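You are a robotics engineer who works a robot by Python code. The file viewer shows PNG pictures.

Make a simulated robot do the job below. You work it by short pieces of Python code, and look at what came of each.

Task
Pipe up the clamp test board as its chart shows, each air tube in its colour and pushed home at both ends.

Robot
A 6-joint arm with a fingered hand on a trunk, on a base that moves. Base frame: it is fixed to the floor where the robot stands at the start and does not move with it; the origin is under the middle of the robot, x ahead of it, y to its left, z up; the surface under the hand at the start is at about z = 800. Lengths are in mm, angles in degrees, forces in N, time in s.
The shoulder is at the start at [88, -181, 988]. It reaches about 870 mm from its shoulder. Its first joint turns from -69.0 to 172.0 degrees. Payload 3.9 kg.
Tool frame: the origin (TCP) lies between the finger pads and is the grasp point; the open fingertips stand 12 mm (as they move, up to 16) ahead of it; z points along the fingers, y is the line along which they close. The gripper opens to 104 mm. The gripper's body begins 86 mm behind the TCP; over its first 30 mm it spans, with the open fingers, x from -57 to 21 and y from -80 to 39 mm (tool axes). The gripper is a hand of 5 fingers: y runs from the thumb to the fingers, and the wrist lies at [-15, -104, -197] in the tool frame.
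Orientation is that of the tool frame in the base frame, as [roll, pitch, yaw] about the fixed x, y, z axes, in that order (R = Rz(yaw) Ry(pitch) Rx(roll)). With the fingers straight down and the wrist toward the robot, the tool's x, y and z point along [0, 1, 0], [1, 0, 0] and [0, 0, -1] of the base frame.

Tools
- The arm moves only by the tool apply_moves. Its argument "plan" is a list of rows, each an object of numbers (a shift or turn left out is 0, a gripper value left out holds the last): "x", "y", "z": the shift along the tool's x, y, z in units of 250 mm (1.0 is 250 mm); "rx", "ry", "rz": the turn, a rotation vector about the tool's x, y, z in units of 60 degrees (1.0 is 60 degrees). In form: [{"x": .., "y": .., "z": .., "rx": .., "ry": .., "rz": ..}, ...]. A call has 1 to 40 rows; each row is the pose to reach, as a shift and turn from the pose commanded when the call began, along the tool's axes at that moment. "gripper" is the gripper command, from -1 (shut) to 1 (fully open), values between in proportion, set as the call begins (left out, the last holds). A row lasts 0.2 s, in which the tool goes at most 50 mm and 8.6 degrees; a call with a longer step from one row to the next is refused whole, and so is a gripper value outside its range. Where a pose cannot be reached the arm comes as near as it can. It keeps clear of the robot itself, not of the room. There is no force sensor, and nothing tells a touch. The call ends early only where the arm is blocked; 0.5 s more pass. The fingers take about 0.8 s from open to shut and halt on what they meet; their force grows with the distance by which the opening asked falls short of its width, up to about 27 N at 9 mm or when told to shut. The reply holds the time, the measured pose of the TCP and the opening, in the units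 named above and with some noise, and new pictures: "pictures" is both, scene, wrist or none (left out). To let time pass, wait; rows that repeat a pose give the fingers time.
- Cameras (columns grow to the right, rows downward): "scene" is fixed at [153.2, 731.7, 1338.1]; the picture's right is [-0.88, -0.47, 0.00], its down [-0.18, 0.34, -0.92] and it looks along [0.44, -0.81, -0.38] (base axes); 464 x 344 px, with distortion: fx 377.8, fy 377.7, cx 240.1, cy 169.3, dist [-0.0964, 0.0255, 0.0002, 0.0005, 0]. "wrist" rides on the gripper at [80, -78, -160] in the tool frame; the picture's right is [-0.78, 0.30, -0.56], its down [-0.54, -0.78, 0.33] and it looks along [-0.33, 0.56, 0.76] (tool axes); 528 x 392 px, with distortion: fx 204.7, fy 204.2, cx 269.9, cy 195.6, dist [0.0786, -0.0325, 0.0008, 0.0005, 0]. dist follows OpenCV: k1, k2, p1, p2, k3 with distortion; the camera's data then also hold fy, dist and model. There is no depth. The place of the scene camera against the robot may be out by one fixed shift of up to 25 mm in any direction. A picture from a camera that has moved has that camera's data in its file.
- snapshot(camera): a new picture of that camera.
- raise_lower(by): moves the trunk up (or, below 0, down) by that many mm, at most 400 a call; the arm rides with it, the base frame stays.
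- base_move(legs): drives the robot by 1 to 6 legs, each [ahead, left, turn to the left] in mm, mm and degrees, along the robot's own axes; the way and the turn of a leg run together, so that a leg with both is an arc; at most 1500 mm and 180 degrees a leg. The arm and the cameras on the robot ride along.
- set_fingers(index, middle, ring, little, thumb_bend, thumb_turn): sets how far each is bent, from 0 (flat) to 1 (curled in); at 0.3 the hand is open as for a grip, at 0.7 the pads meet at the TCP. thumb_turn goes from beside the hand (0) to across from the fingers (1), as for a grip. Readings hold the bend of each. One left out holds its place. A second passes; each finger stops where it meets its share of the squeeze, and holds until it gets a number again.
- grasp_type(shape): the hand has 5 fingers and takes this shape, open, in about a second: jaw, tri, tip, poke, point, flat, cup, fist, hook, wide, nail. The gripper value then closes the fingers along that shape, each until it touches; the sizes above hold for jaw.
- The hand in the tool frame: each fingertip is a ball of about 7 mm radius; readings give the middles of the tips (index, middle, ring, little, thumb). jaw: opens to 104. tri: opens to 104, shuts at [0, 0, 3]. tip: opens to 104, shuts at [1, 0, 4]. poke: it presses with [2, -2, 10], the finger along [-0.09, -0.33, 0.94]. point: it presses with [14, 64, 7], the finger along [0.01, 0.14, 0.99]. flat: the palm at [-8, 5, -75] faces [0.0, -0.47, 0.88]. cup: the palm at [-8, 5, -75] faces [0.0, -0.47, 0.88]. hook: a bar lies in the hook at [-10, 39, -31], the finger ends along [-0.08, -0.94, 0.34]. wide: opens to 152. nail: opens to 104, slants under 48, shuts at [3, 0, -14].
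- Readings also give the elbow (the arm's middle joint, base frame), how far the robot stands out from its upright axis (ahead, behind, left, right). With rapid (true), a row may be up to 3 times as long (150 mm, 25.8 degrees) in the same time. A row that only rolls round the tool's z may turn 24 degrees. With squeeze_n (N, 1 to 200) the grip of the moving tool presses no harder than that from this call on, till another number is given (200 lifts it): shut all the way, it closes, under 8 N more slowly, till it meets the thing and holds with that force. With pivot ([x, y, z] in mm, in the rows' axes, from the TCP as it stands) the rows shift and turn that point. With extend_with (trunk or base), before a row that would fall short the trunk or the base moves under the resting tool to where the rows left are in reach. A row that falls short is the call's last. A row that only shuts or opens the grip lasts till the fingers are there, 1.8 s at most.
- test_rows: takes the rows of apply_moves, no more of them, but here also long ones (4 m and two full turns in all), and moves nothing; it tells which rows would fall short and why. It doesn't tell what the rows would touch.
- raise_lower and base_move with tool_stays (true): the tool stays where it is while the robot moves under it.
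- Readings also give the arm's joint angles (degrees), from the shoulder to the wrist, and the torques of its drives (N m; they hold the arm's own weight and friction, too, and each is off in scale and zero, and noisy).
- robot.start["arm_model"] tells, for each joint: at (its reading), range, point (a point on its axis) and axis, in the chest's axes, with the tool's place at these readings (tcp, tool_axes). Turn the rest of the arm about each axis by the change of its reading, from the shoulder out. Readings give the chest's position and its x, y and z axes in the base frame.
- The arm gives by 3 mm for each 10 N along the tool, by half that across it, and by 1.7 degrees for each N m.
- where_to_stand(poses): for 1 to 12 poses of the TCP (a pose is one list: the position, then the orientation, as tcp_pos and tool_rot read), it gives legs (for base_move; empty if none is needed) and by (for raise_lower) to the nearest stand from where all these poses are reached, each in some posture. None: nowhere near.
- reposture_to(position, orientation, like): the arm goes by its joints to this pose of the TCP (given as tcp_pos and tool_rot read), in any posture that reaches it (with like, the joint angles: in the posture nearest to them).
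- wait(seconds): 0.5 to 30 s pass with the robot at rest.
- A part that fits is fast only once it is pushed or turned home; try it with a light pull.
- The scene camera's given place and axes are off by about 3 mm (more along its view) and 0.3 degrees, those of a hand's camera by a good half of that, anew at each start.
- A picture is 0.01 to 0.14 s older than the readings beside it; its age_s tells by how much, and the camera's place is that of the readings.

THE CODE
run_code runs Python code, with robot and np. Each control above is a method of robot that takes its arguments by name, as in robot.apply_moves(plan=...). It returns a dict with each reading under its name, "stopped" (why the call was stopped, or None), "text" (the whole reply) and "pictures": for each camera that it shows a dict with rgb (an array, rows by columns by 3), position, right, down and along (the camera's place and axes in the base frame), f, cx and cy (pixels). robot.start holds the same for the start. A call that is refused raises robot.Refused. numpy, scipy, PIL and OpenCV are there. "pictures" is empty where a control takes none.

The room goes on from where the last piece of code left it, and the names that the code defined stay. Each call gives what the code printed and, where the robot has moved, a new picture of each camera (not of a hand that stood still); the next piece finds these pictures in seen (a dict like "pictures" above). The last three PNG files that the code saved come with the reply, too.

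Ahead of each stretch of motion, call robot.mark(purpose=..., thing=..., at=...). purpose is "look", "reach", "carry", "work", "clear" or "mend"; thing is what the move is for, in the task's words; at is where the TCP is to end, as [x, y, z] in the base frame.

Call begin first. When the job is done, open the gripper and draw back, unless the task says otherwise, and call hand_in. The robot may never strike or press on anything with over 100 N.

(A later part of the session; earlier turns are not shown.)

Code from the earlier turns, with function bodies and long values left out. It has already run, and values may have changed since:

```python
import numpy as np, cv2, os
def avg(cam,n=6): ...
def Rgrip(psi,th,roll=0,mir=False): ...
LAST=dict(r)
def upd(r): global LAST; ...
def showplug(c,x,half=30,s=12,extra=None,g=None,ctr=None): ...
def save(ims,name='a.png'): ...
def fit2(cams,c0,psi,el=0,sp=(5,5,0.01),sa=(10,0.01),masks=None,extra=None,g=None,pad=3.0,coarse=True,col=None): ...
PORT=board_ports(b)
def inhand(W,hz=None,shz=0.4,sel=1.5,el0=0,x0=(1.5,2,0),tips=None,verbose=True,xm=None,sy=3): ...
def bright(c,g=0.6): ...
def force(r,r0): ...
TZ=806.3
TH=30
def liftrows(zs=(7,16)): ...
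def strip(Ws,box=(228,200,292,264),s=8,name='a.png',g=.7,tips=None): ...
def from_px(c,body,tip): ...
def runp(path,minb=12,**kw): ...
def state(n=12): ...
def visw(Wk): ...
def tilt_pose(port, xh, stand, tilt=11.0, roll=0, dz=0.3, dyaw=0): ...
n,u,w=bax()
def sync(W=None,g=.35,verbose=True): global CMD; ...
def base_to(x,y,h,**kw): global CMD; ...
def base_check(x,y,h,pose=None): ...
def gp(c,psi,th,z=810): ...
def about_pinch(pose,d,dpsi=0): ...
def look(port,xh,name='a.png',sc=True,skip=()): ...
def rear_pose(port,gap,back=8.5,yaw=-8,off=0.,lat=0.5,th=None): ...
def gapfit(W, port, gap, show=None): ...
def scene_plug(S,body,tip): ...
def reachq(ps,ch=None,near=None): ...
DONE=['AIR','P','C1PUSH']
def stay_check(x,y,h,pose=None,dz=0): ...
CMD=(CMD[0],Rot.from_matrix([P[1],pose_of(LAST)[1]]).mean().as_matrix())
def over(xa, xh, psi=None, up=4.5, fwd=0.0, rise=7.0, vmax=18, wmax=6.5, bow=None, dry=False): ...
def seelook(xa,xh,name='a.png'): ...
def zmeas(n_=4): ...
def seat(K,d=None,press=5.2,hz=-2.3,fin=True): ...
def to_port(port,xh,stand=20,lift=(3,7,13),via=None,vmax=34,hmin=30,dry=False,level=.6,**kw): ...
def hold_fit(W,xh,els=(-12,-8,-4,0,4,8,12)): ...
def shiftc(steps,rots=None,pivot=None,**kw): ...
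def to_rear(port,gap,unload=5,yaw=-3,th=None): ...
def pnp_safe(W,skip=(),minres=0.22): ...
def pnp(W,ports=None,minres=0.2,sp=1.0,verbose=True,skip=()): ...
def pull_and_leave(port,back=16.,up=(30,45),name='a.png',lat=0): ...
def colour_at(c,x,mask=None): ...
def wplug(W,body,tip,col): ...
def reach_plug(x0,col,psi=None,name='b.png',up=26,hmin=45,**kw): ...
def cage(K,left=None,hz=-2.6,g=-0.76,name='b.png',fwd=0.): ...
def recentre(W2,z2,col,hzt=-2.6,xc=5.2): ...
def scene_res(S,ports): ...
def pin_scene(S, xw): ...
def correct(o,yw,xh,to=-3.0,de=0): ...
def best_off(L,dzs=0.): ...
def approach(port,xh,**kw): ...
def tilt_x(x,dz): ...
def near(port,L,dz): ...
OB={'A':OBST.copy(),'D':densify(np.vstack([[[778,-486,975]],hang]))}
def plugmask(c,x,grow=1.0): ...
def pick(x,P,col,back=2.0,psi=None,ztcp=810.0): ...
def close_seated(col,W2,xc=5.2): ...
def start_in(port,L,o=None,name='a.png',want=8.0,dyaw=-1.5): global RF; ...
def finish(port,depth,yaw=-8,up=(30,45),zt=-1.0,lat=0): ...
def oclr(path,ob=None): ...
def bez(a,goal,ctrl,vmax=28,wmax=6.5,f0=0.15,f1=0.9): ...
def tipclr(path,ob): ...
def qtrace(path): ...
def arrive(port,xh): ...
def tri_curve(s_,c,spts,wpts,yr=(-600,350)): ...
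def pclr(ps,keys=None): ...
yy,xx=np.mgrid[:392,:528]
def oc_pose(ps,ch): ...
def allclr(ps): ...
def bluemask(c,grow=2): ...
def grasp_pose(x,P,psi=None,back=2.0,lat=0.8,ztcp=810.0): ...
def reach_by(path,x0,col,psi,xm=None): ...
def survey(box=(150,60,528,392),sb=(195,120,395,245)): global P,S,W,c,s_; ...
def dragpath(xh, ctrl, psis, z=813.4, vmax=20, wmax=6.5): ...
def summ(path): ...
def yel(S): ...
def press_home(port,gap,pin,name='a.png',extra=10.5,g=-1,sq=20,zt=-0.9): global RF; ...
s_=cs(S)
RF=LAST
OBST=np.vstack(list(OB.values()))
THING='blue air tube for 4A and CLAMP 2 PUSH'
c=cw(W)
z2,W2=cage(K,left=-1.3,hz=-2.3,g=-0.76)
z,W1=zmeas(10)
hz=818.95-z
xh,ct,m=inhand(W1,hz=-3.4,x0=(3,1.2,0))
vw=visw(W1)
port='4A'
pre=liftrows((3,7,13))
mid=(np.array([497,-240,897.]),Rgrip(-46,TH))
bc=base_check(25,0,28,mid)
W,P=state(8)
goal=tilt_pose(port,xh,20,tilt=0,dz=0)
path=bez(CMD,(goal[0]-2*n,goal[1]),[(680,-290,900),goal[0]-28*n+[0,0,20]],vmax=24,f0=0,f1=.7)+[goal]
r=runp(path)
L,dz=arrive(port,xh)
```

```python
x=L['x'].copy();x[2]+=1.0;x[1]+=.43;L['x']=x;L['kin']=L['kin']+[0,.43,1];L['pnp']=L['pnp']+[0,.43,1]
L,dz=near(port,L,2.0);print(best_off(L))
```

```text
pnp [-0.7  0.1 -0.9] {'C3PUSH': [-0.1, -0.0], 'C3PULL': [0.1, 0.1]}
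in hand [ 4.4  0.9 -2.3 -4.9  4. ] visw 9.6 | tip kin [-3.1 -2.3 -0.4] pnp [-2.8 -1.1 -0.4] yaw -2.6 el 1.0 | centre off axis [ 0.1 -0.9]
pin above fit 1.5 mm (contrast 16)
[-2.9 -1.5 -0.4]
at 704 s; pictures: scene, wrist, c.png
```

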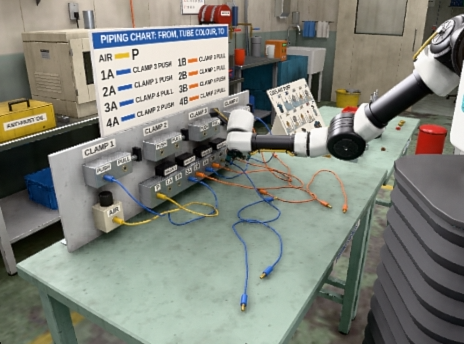

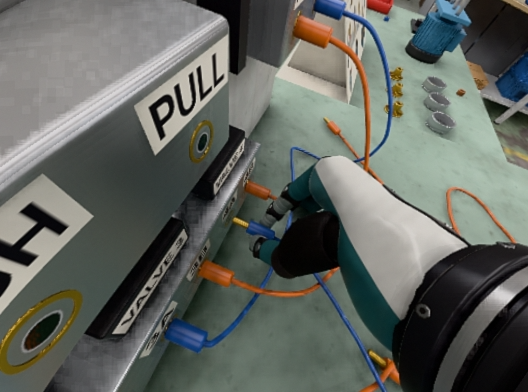

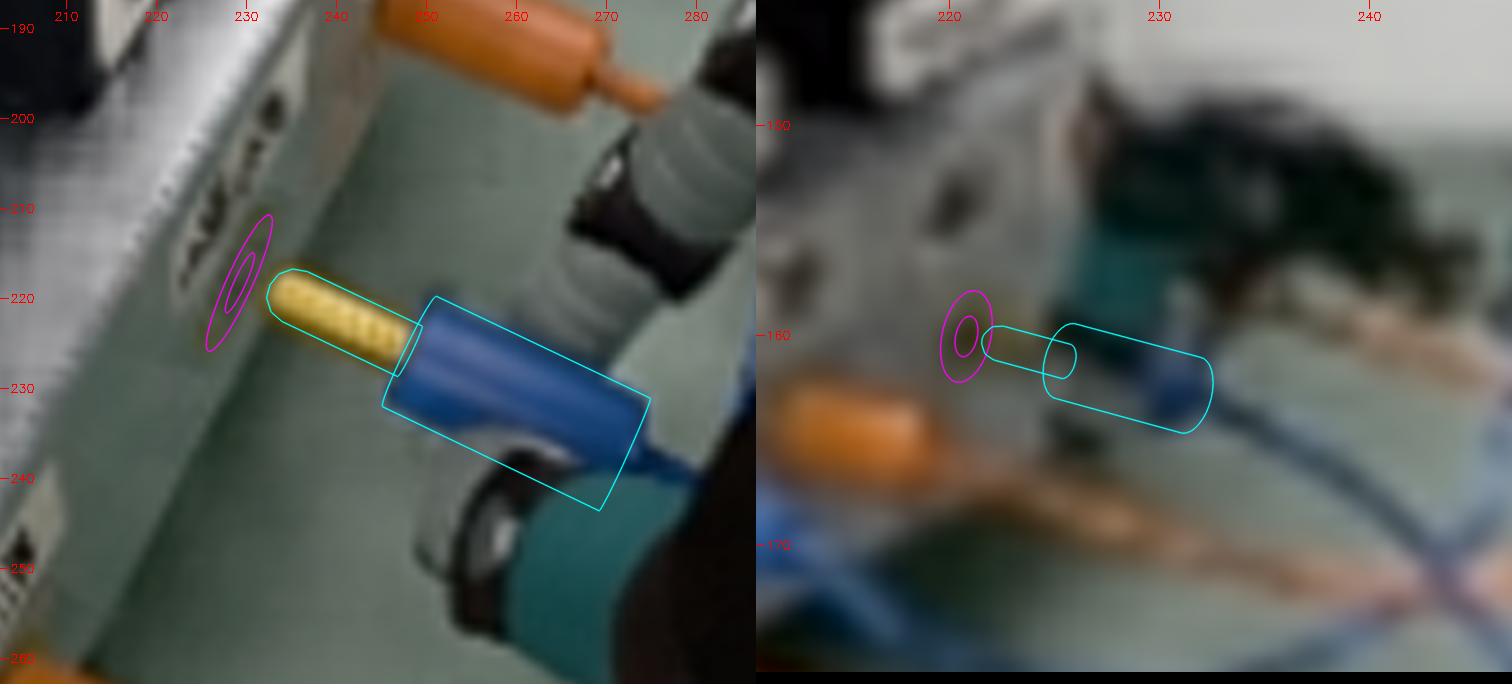

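```python
robot.mark(purpose='work',thing='push the plug into port '+port,at=(CMD[0]+12*n).round(0).tolist())
x_,o_=start_in(port,L,o=(-2.9,-0.75,0.7),dyaw=-1)
```

```text
in hand [ 4.3  0.9 -2.3 -5.5  4. ] depth 2.3 tip off [-0.6 -1.6] yaw -1.4 visw 9.7
F [-0.9  0.2  0.6] line [ 2.3  0.1 -2.1]
in hand [ 3.4  0.9 -2.3 -4.4  4. ] depth 5.5 tip off [-1.8 -1.1] yaw -1.2 visw 10.0
F [3.4 0.4 1. ] line [ 5.5 -1.2 -1.6] [1.3, 10.3, 3.3] [1.6, -11.3, 3.4]
in hand [ 2.6  0.6 -2.3 -1.6  4. ] depth 10.8 tip off [0.2 1.3] yaw 0.4 visw 9.8
F [5.  0.8 1. ] line [10.8  0.   0.8] [0.8, 11.1, 3.9] [0.8, -9.8, 2.3]
at 707 s; pictures: scene, wrist, a.png
```

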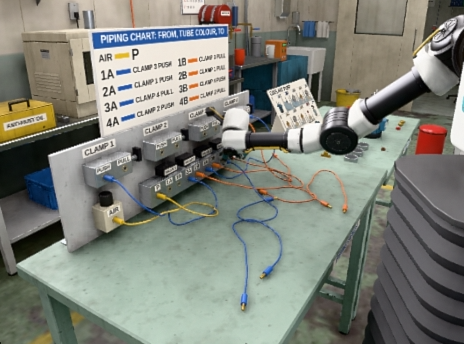

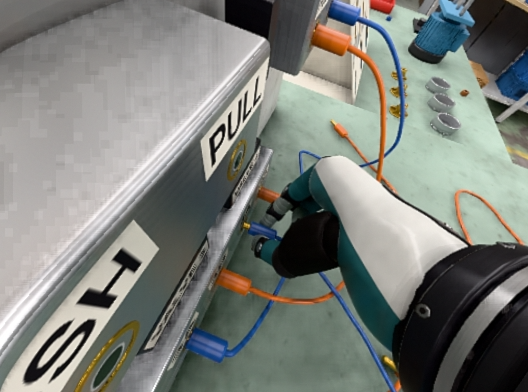

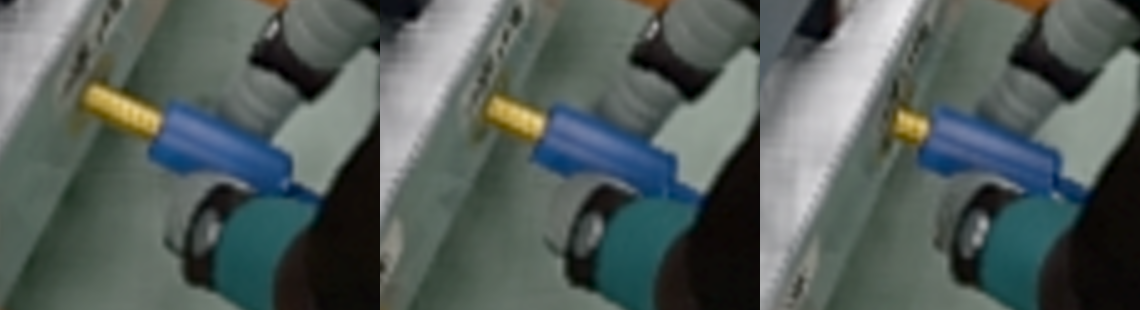

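```python
def finish(port,depth,yaw=-5,up=(35,45),zt=-0.8,lat=0,unload=4.5):
    global RF
    robot.mark(purpose='reach',thing='tube behind the plug in port '+port,at=rear_pose(port,16.4-depth)[0].round(0).tolist())
    g_,pin,W=to_rear(port,16.4-depth,unload=unload,yaw=yaw)
    assert abs(pin[1])<3 and abs(pin[2])<3 and -pin[0]>g_+25+6 and g_<11,'check the plug'
    l=np.clip(-0.6-pin[1],-3,3)*.8;v=np.clip(zt-pin[2],-3,3)*.8;adv=-pin[0]-(g_+25+8.5)
    r=shiftc([(adv,l,v)]*3,gripper=-0.985,squeeze_n=20);RF=LAST;W,P=state(4);Ws=[W];tp=r['fingertips'];sep=tp[0][1]-tp[4][1];print(tp[0],tp[4])
    if not(7.5<sep<17.6 and abs(tp[0][0]-tp[4][0])<4):
        strip(Ws,box=(216,200,286,258),s=9,name='a.png');raise AssertionError('tips not right on the tube')
    robot.mark(purpose='work',thing='press the plug home in port '+port,at=(PORT[port]-33*n+3*w).round(0).tolist())
    T=g_+12+max(0,sep-11)*.3;m=int(np.ceil(T/3));r=shiftc([(T*f,2.2*f,.6*f) for f in np.linspace(0,1,m+1)[1:]]);W,P=state(8);F=force(r,RF);tp=r['fingertips'];print('F',F,tp[0],tp[4]);g_=gapfit(W,port,0.5);Ws.append(W)
    ok=lambda tp:7<tp[0][1]-tp[4][1]<18 and abs(tp[0][0]-tp[4][0])<5
    if ok(tp) and F[0]<26 and (g_>2.0 or F[0]<18):
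        r=shiftc([(1.7,.3,.15),(3.4,.6,.3)]);W,P=state(8);F=force(r,RF);tp=r['fingertips'];print('F',F,tp[0],tp[4]);g_=gapfit(W,port,0.5);Ws.append(W)
    strip(Ws,box=(216,200,286,258),s=7,name='a.png')
    assert g_<2.0 and F[0]>17 and ok(tp),'not home'
    return pull_and_leave(port,back=7+.42*F[0],up=up,name='b.png',lat=lat)
I=finish(port,o_[0]);print(DONE)
```

```text
gap 6.8 left 0.2 yaw -0.2 pinch [-39.8   1.3  -0.7]
[0.7, 5.3, 5.3] [0.0, -10.4, 3.4]
F [23.2  0.4 -3.4] [1.8, 3.4, 4.0] [-0.3, -8.7, 4.1]
gap 1.3 left 0.4 yaw -0.6 pinch [-30.5  -2.1   0.4]
pull F [-2.7  2.2 -1.5] [1.8, 3.4, 4.0] [-0.3, -8.7, 4.1]
gap 0.2 left 1.0 yaw -1.8 pinch [-35.1  -1.   -0.2]
pnp [-1.1 -0.1 -0.7] {'C3PUSH': [-0.0, -0.0], 'C3PULL': [-0.1, 0.0]}
front (in,left,up) [ 0.   0.3 -0. ] yaw -0.3 el 1.0 e 4.3 | centre in level frame [ 62.4   6.1 -48.7]
measured - commanded [-2.1  0.6  1. ]
['AIR', 'P', 'C1PUSH', '3A', 'C4PULL', '3B', 'C4PUSH', '4B', '2B', '2A', '4A']
at 716 s; pictures: scene, wrist, a.png, b.png
```

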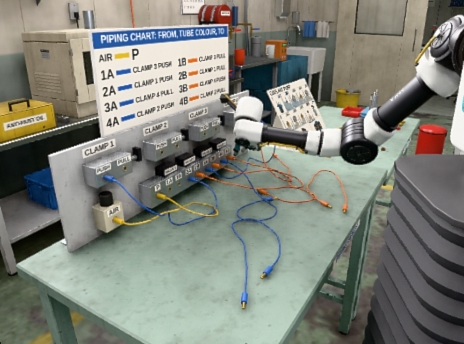

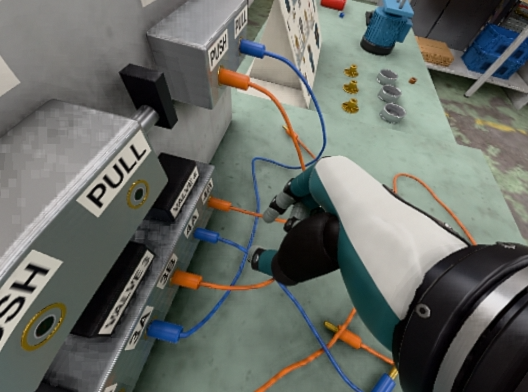

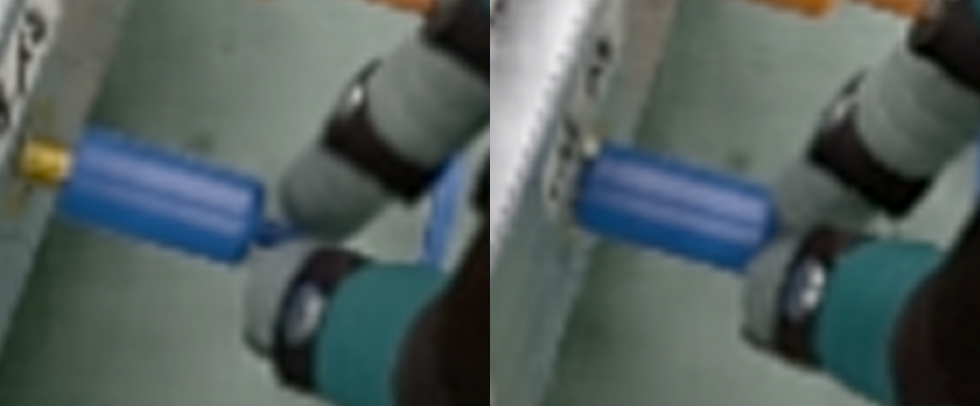

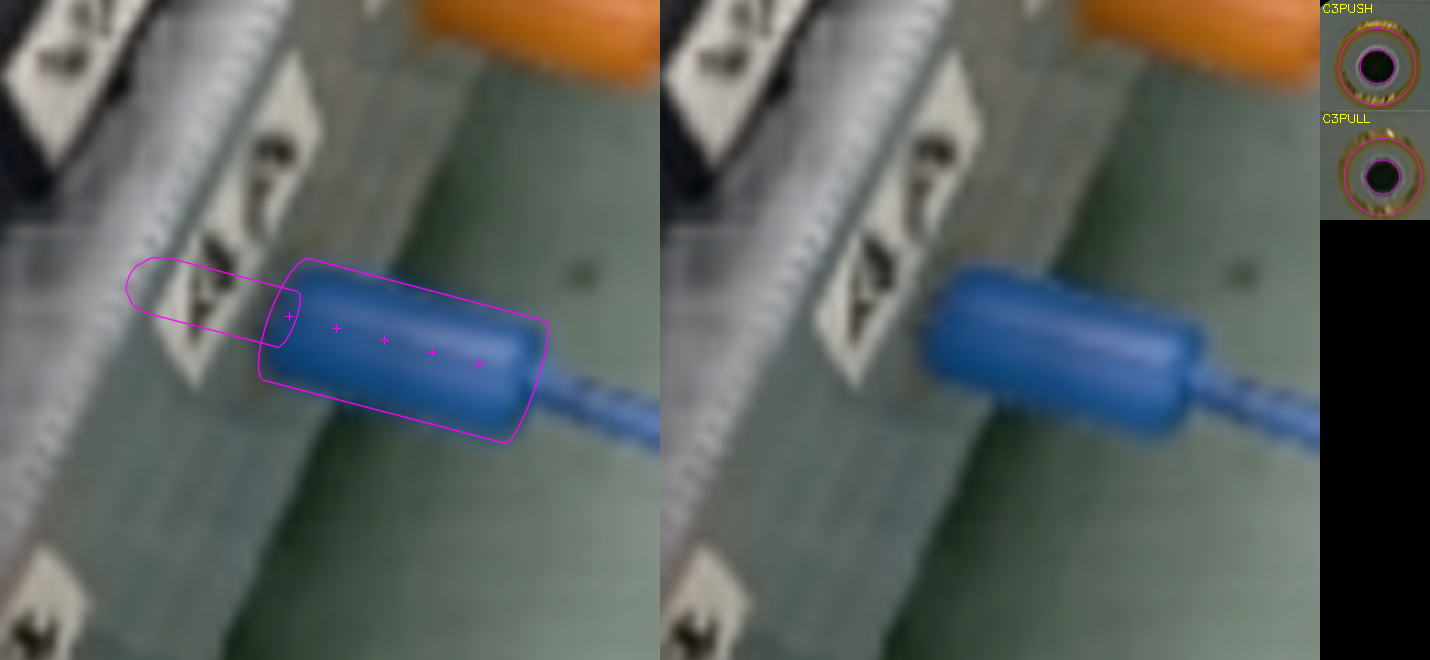

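```python
survey(box=(150,80,528,392),sb=(180,150,370,320))
```

```text
[ 713.4 -312.   903.3] [25.9, -0.2, 27.5]
at 716 s; pictures: a.png, b.png, c.png
```

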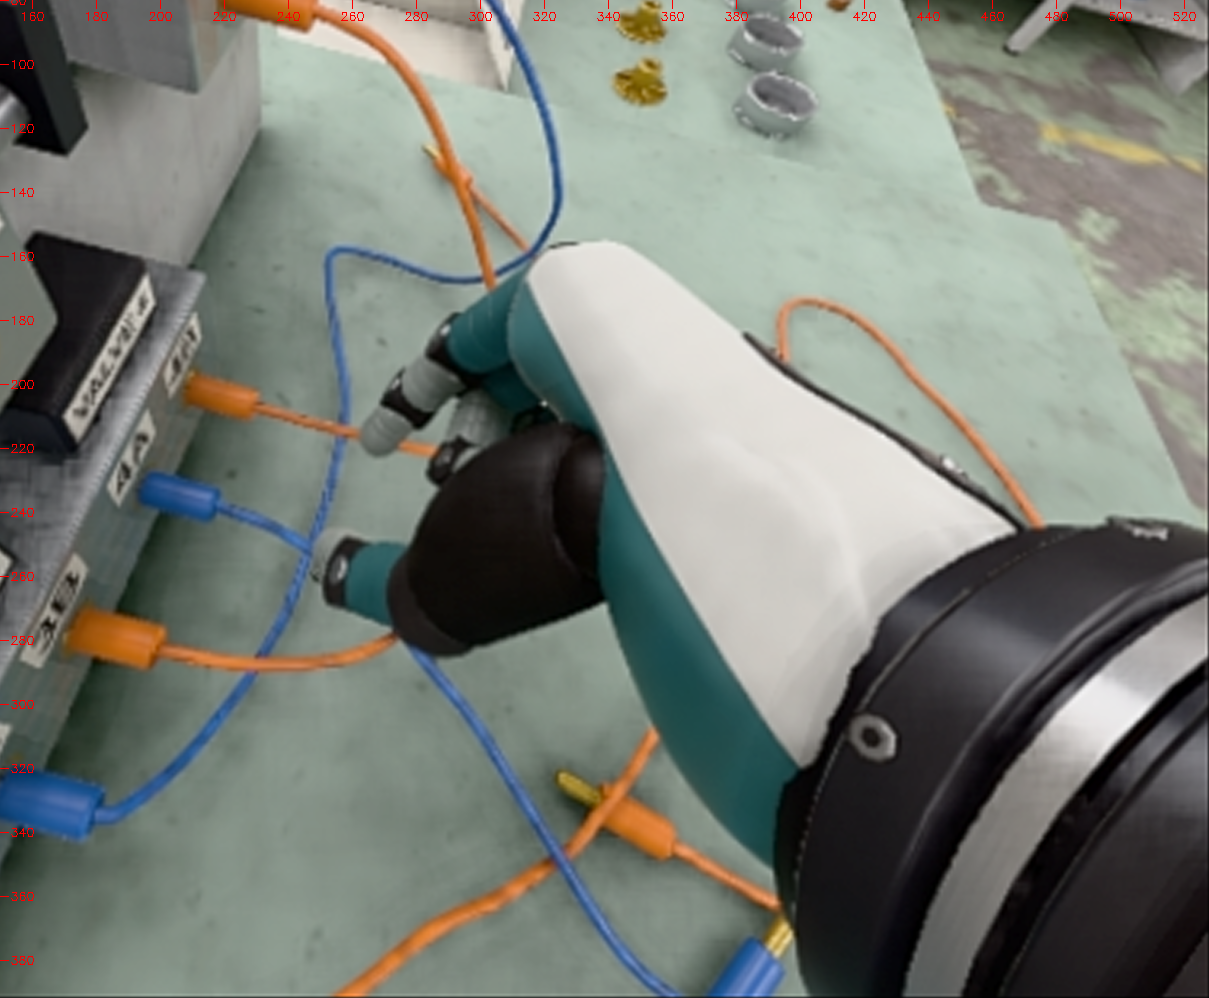

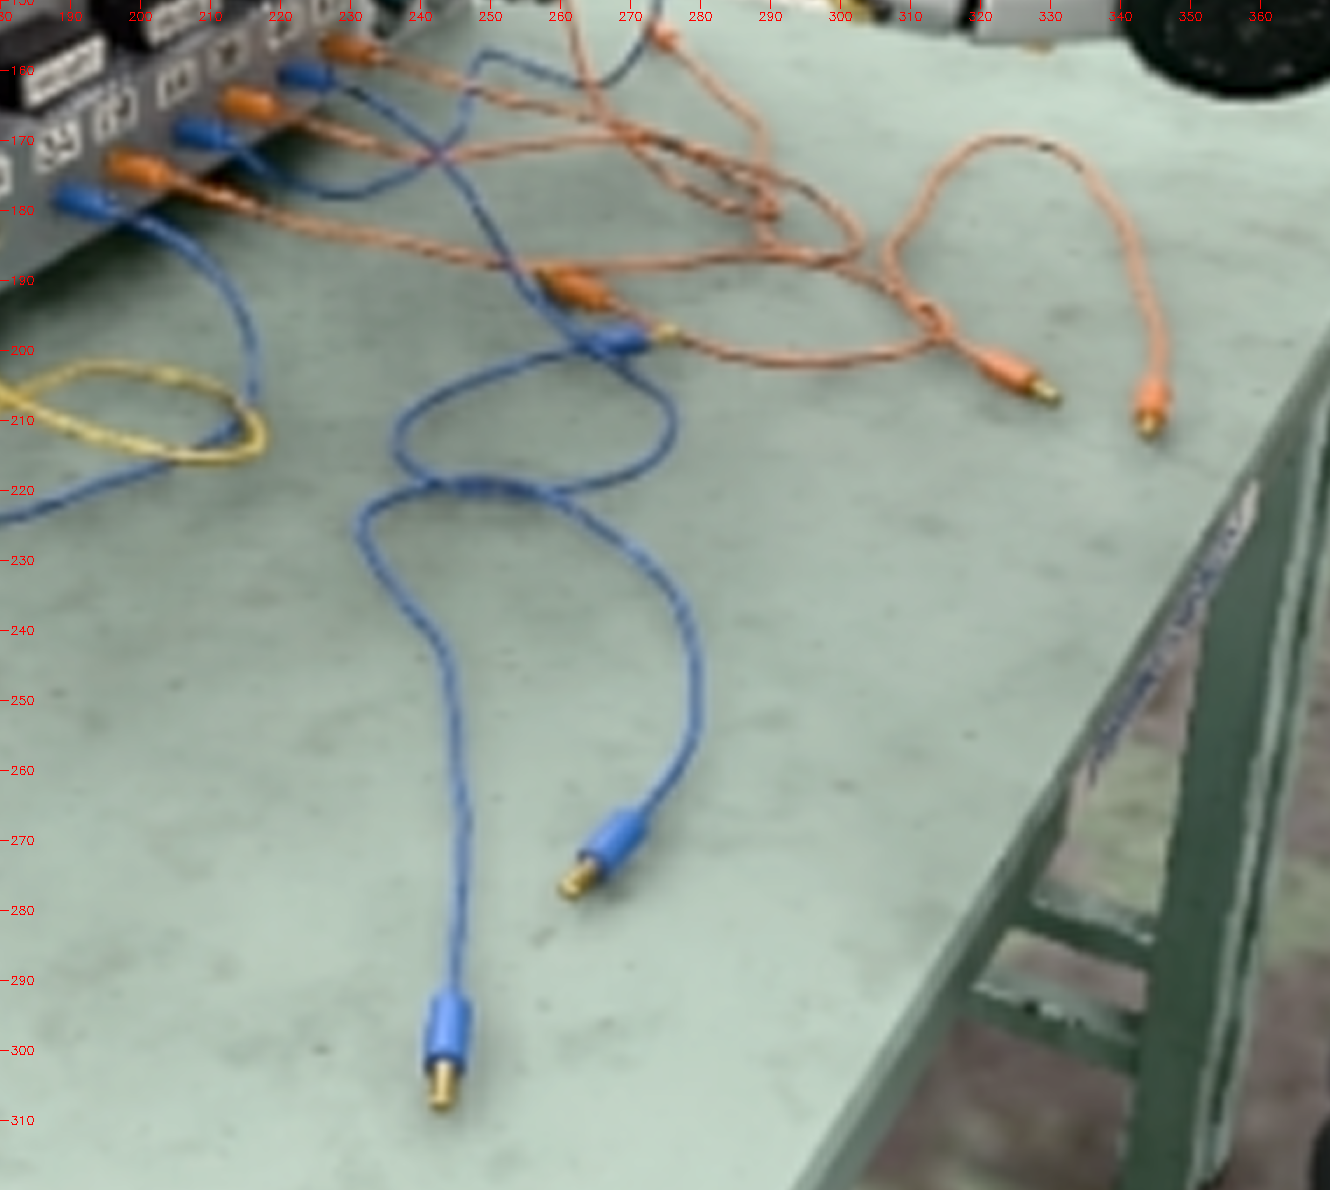

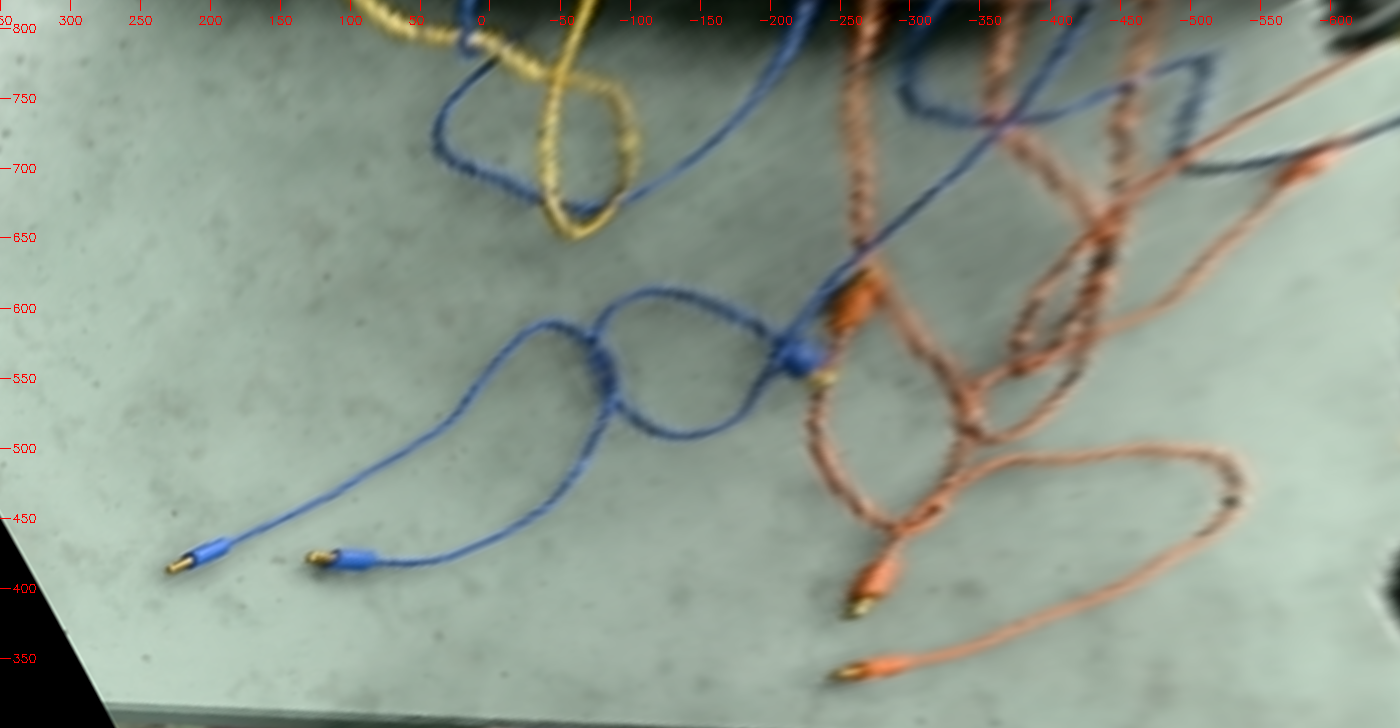

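```python
Et=tri_curve(s_,c,[(232,184),(240,186),(252,187.7),(258,188),(275,187.5)],[(235,410),(255,392),(285,371),(305,360),(322,349),(340,328),(354,308),(365,290)],yr=(-400,-100));print(Et.round(0))
Ct=tri_curve(s_,c,[(228,162),(236,167),(243,173),(250,183),(253,188),(256,193),(260,197),(263,199.5)],[(219,238),(247,252),(280,284),(300,310),(324,349),(345,377),(362,391),(385,405)],yr=(-400,-100));print(Ct.round(0))
xE1=wplug(W,(347,336.5),(325,322),'o')
a,ps=from_px(c,(383,385),(396,368));xC1,sd,e=fit2([c,s_],[a[0],a[1],TZ],ps,masks=[(xx>397),None]);print(xC1,sd,e)
save([showplug(bright(c,.8),xE1,40,10),showplug(bright(c,.8),xC1,40,10)],'a.png')
for h_ in (190,200,215,230):print(h_,reachq(gp(xC1,h_,28,812)))
```

```text
[[ 682. -202.  833.    1.]
 [ 660. -215.  826.    0.]
 [ 628. -235.  819.    1.]
 [ 614. -249.  815.    1.]
 [ 575. -295.  807.    0.]]
[[ 760. -313.  854.    0.]
 [ 725. -306.  845.    0.]
 [ 686. -284.  839.    0.]
 [ 642. -249.  826.    0.]
 [ 622. -230.  821.    0.]
 [ 606. -219.  812.    0.]
 [ 588. -210.  807.    0.]
 [ 576. -206.  803.    1.]]
plug [ 594.7 -250.6  -16.9] sd [0.1 0.1 0.3] e 13.9 colour o 
[ 559.7 -212.4  806.3 -132.4   -0. ] [0.1 0.1 0.  0.4 0. ] 9.010831825751216
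190 None
200 None
215 None
230 None
at 716 s; pictures: a.png
```

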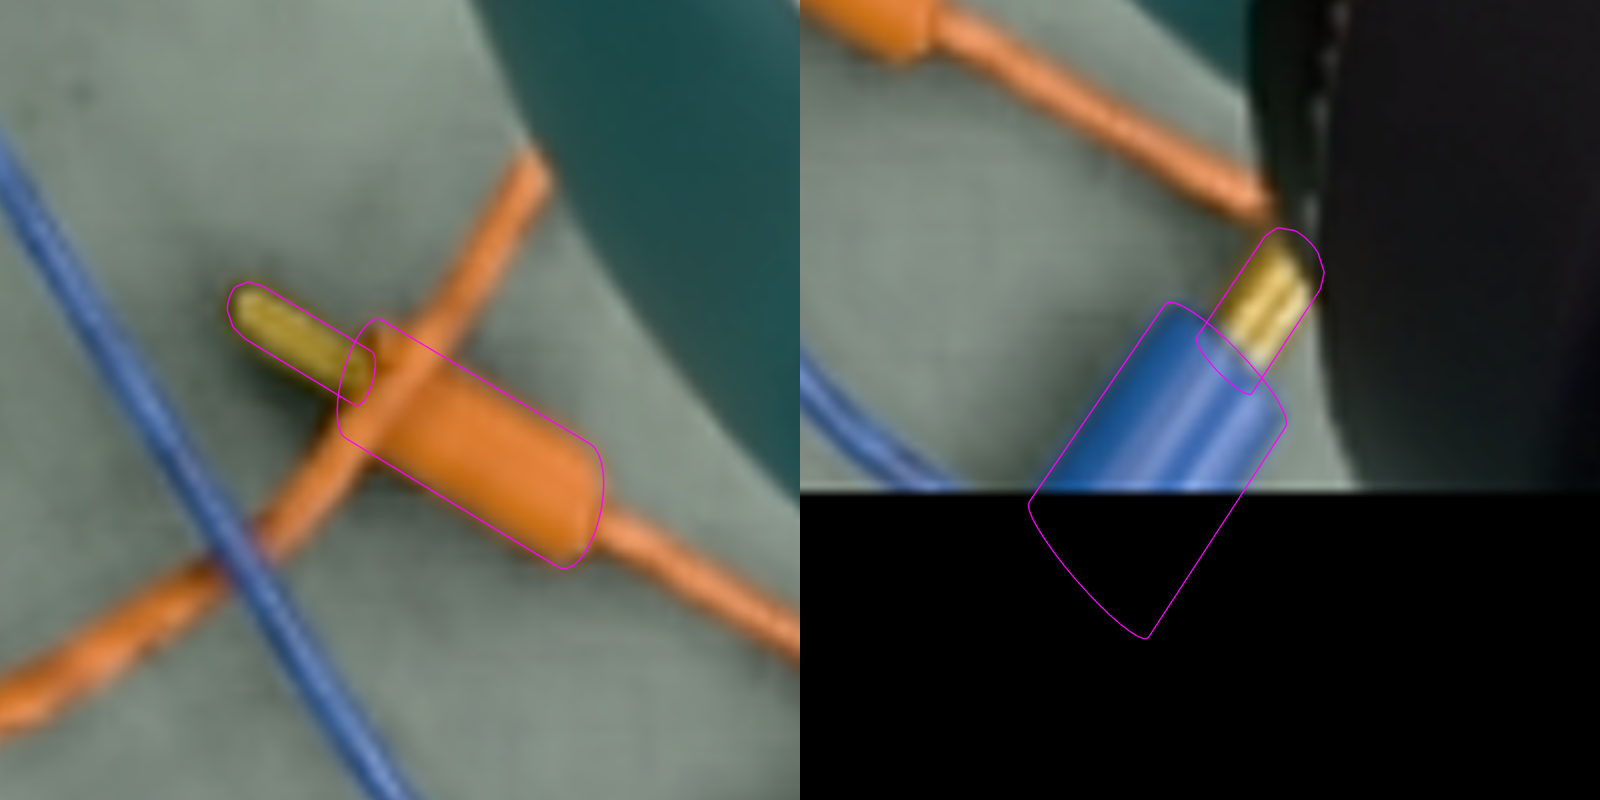

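```python
import inspect, time
print(PORT); print(n,u,w); print(list(OB.keys())); print(DONE)
W,P=state();S=avg('scene',12)
from PIL import Image
import cv2
Image.fromarray(cv2.resize(np.clip(S['rgb'],0,255).astype(np.uint8),None,fx=3,fy=3,interpolation=cv2.INTER_CUBIC)).save('a.png')
Image.fromarray(cv2.resize(np.clip(W['rgb'],0,255).astype(np.uint8),None,fx=3,fy=3,interpolation=cv2.INTER_CUBIC)).save('b.png')
```

```text
{'P': array([804.2,   3.6, 855.2]), 'AIR': array([811.4, 163.2, 855.2]), '1A': array([802. , -45.3, 855.2]), '1B': array([800.1, -86.9, 855.2]), 'C1PUSH': array([812. , 175.1, 974.9]), 'C1PULL': array([809.1, 111.2, 974.9]), '2A': array([ 797.9, -135. ,  855.2]), '2B': array([ 796.1, -176.6,  855.2]), 'C2PUSH': array([803. , -24.2, 974.9]), 'C2PULL': array([800.1, -88.1, 974.9]), '3A': array([ 793.9, -224.6,  855.2]), '3B': array([ 792. , -266.2,  855.2]), 'C3PUSH': array([ 794. , -223.5,  974.9]), 'C3PULL': array([ 791.1, -287.4,  974.9]), '4A': array([ 789.8, -314.3,  855.2]), '4B': array([ 787.9, -355.9,  855.2]), 'C4PUSH': array([ 785. , -422.8,  974.9]), 'C4PULL': array([ 782.1, -486.7,  974.9])}
[ 1. -0.  0.] [0. 1. 0.] [0. 0. 1.]
['A', 'D', 'F', 'G', 'Y', 'E', 'A2']
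['AIR', 'P', 'C1PUSH', '3A', 'C4PULL', '3B', 'C4PUSH', '4B', '2B', '2A', '4A']
at 716 s; pictures: a.png, b.png
```

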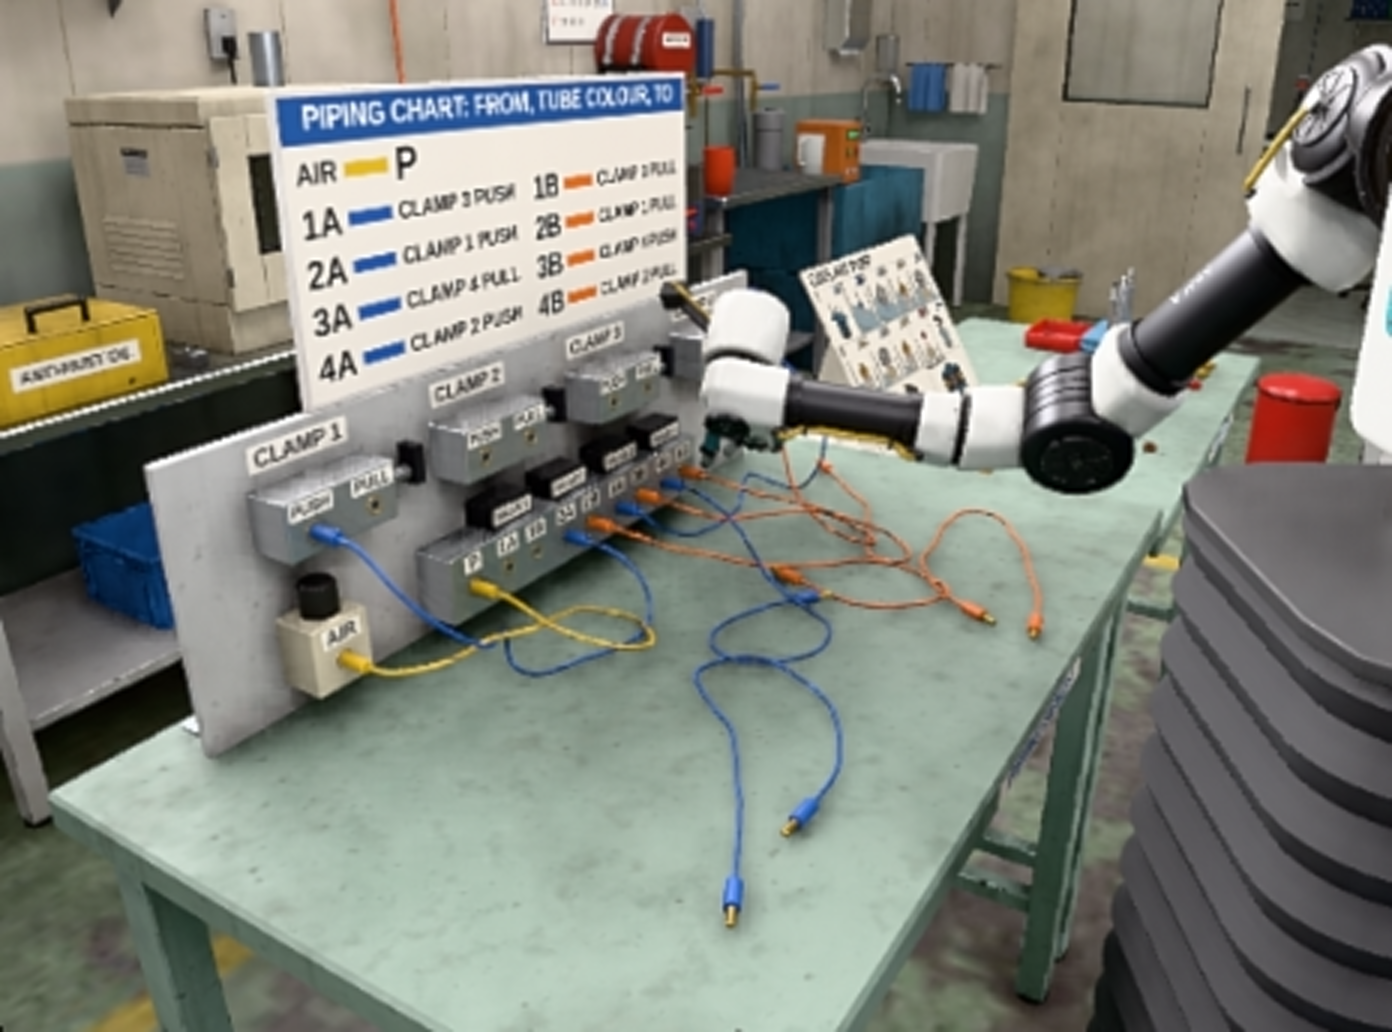

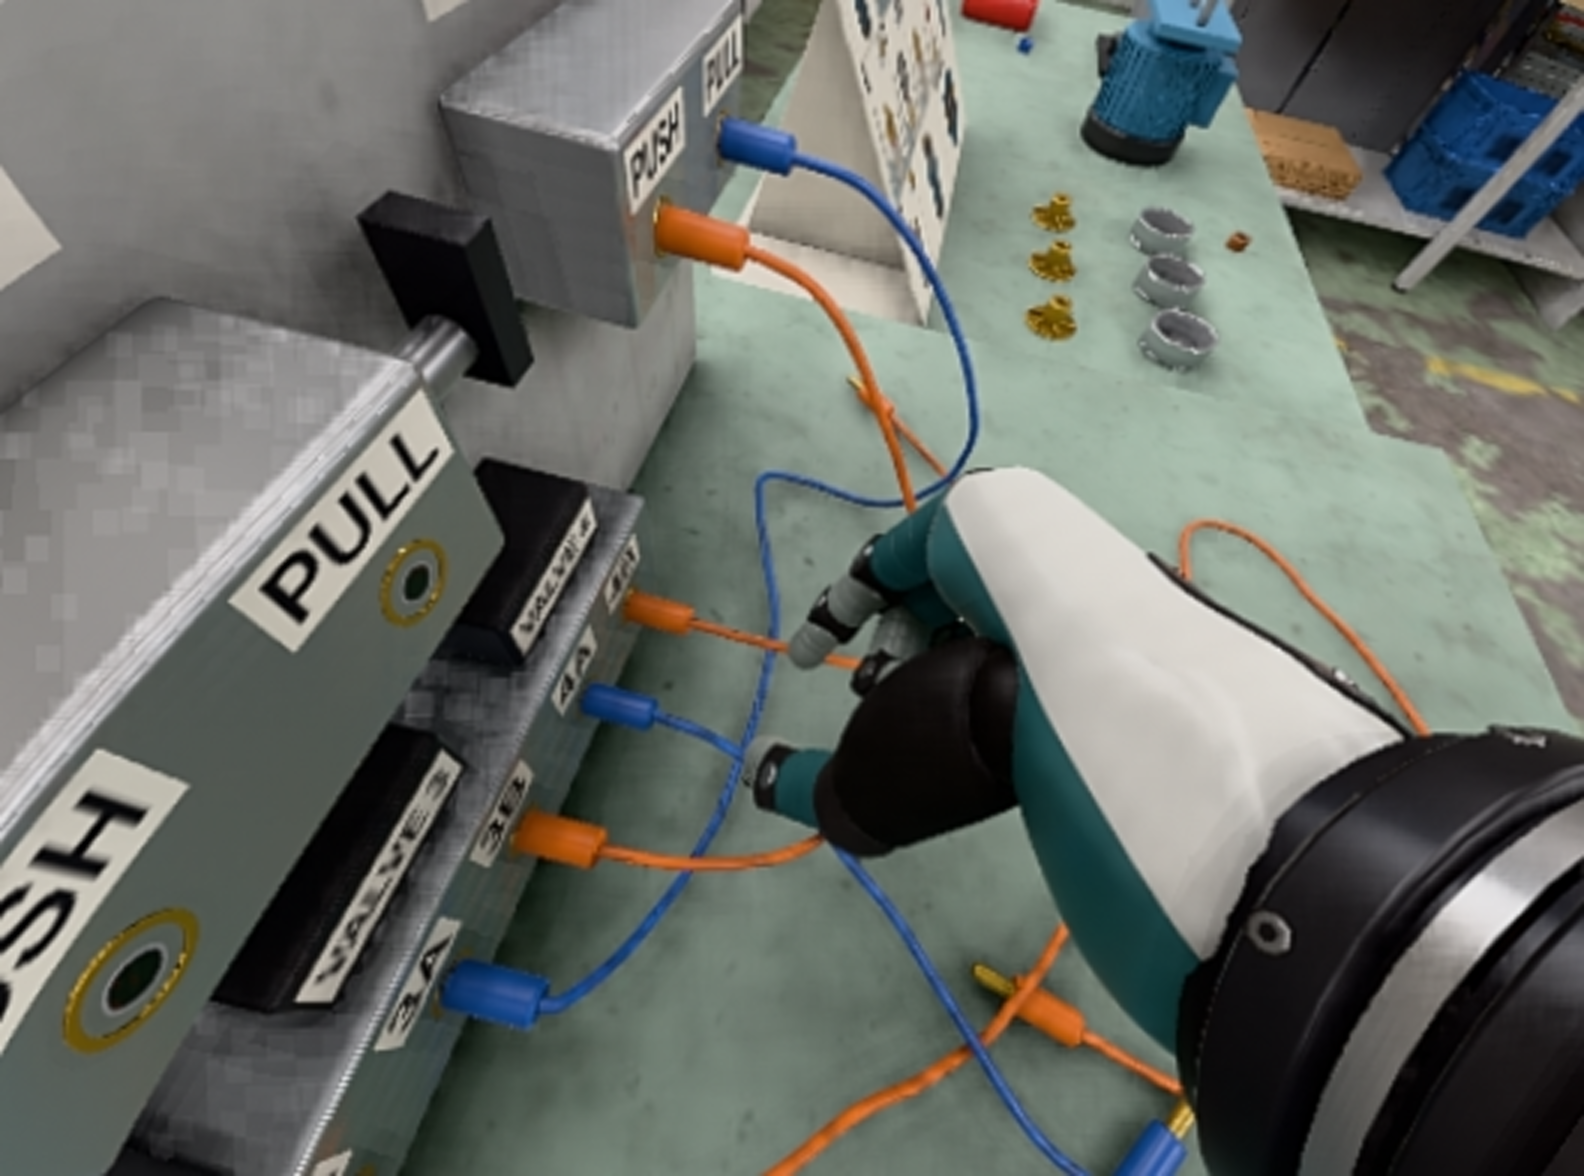

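```python
survey()
```

```text
[ 713.4 -312.   903.3] [25.9, -0.2, 27.5]
at 716 s; pictures: a.png, b.png, c.png
```

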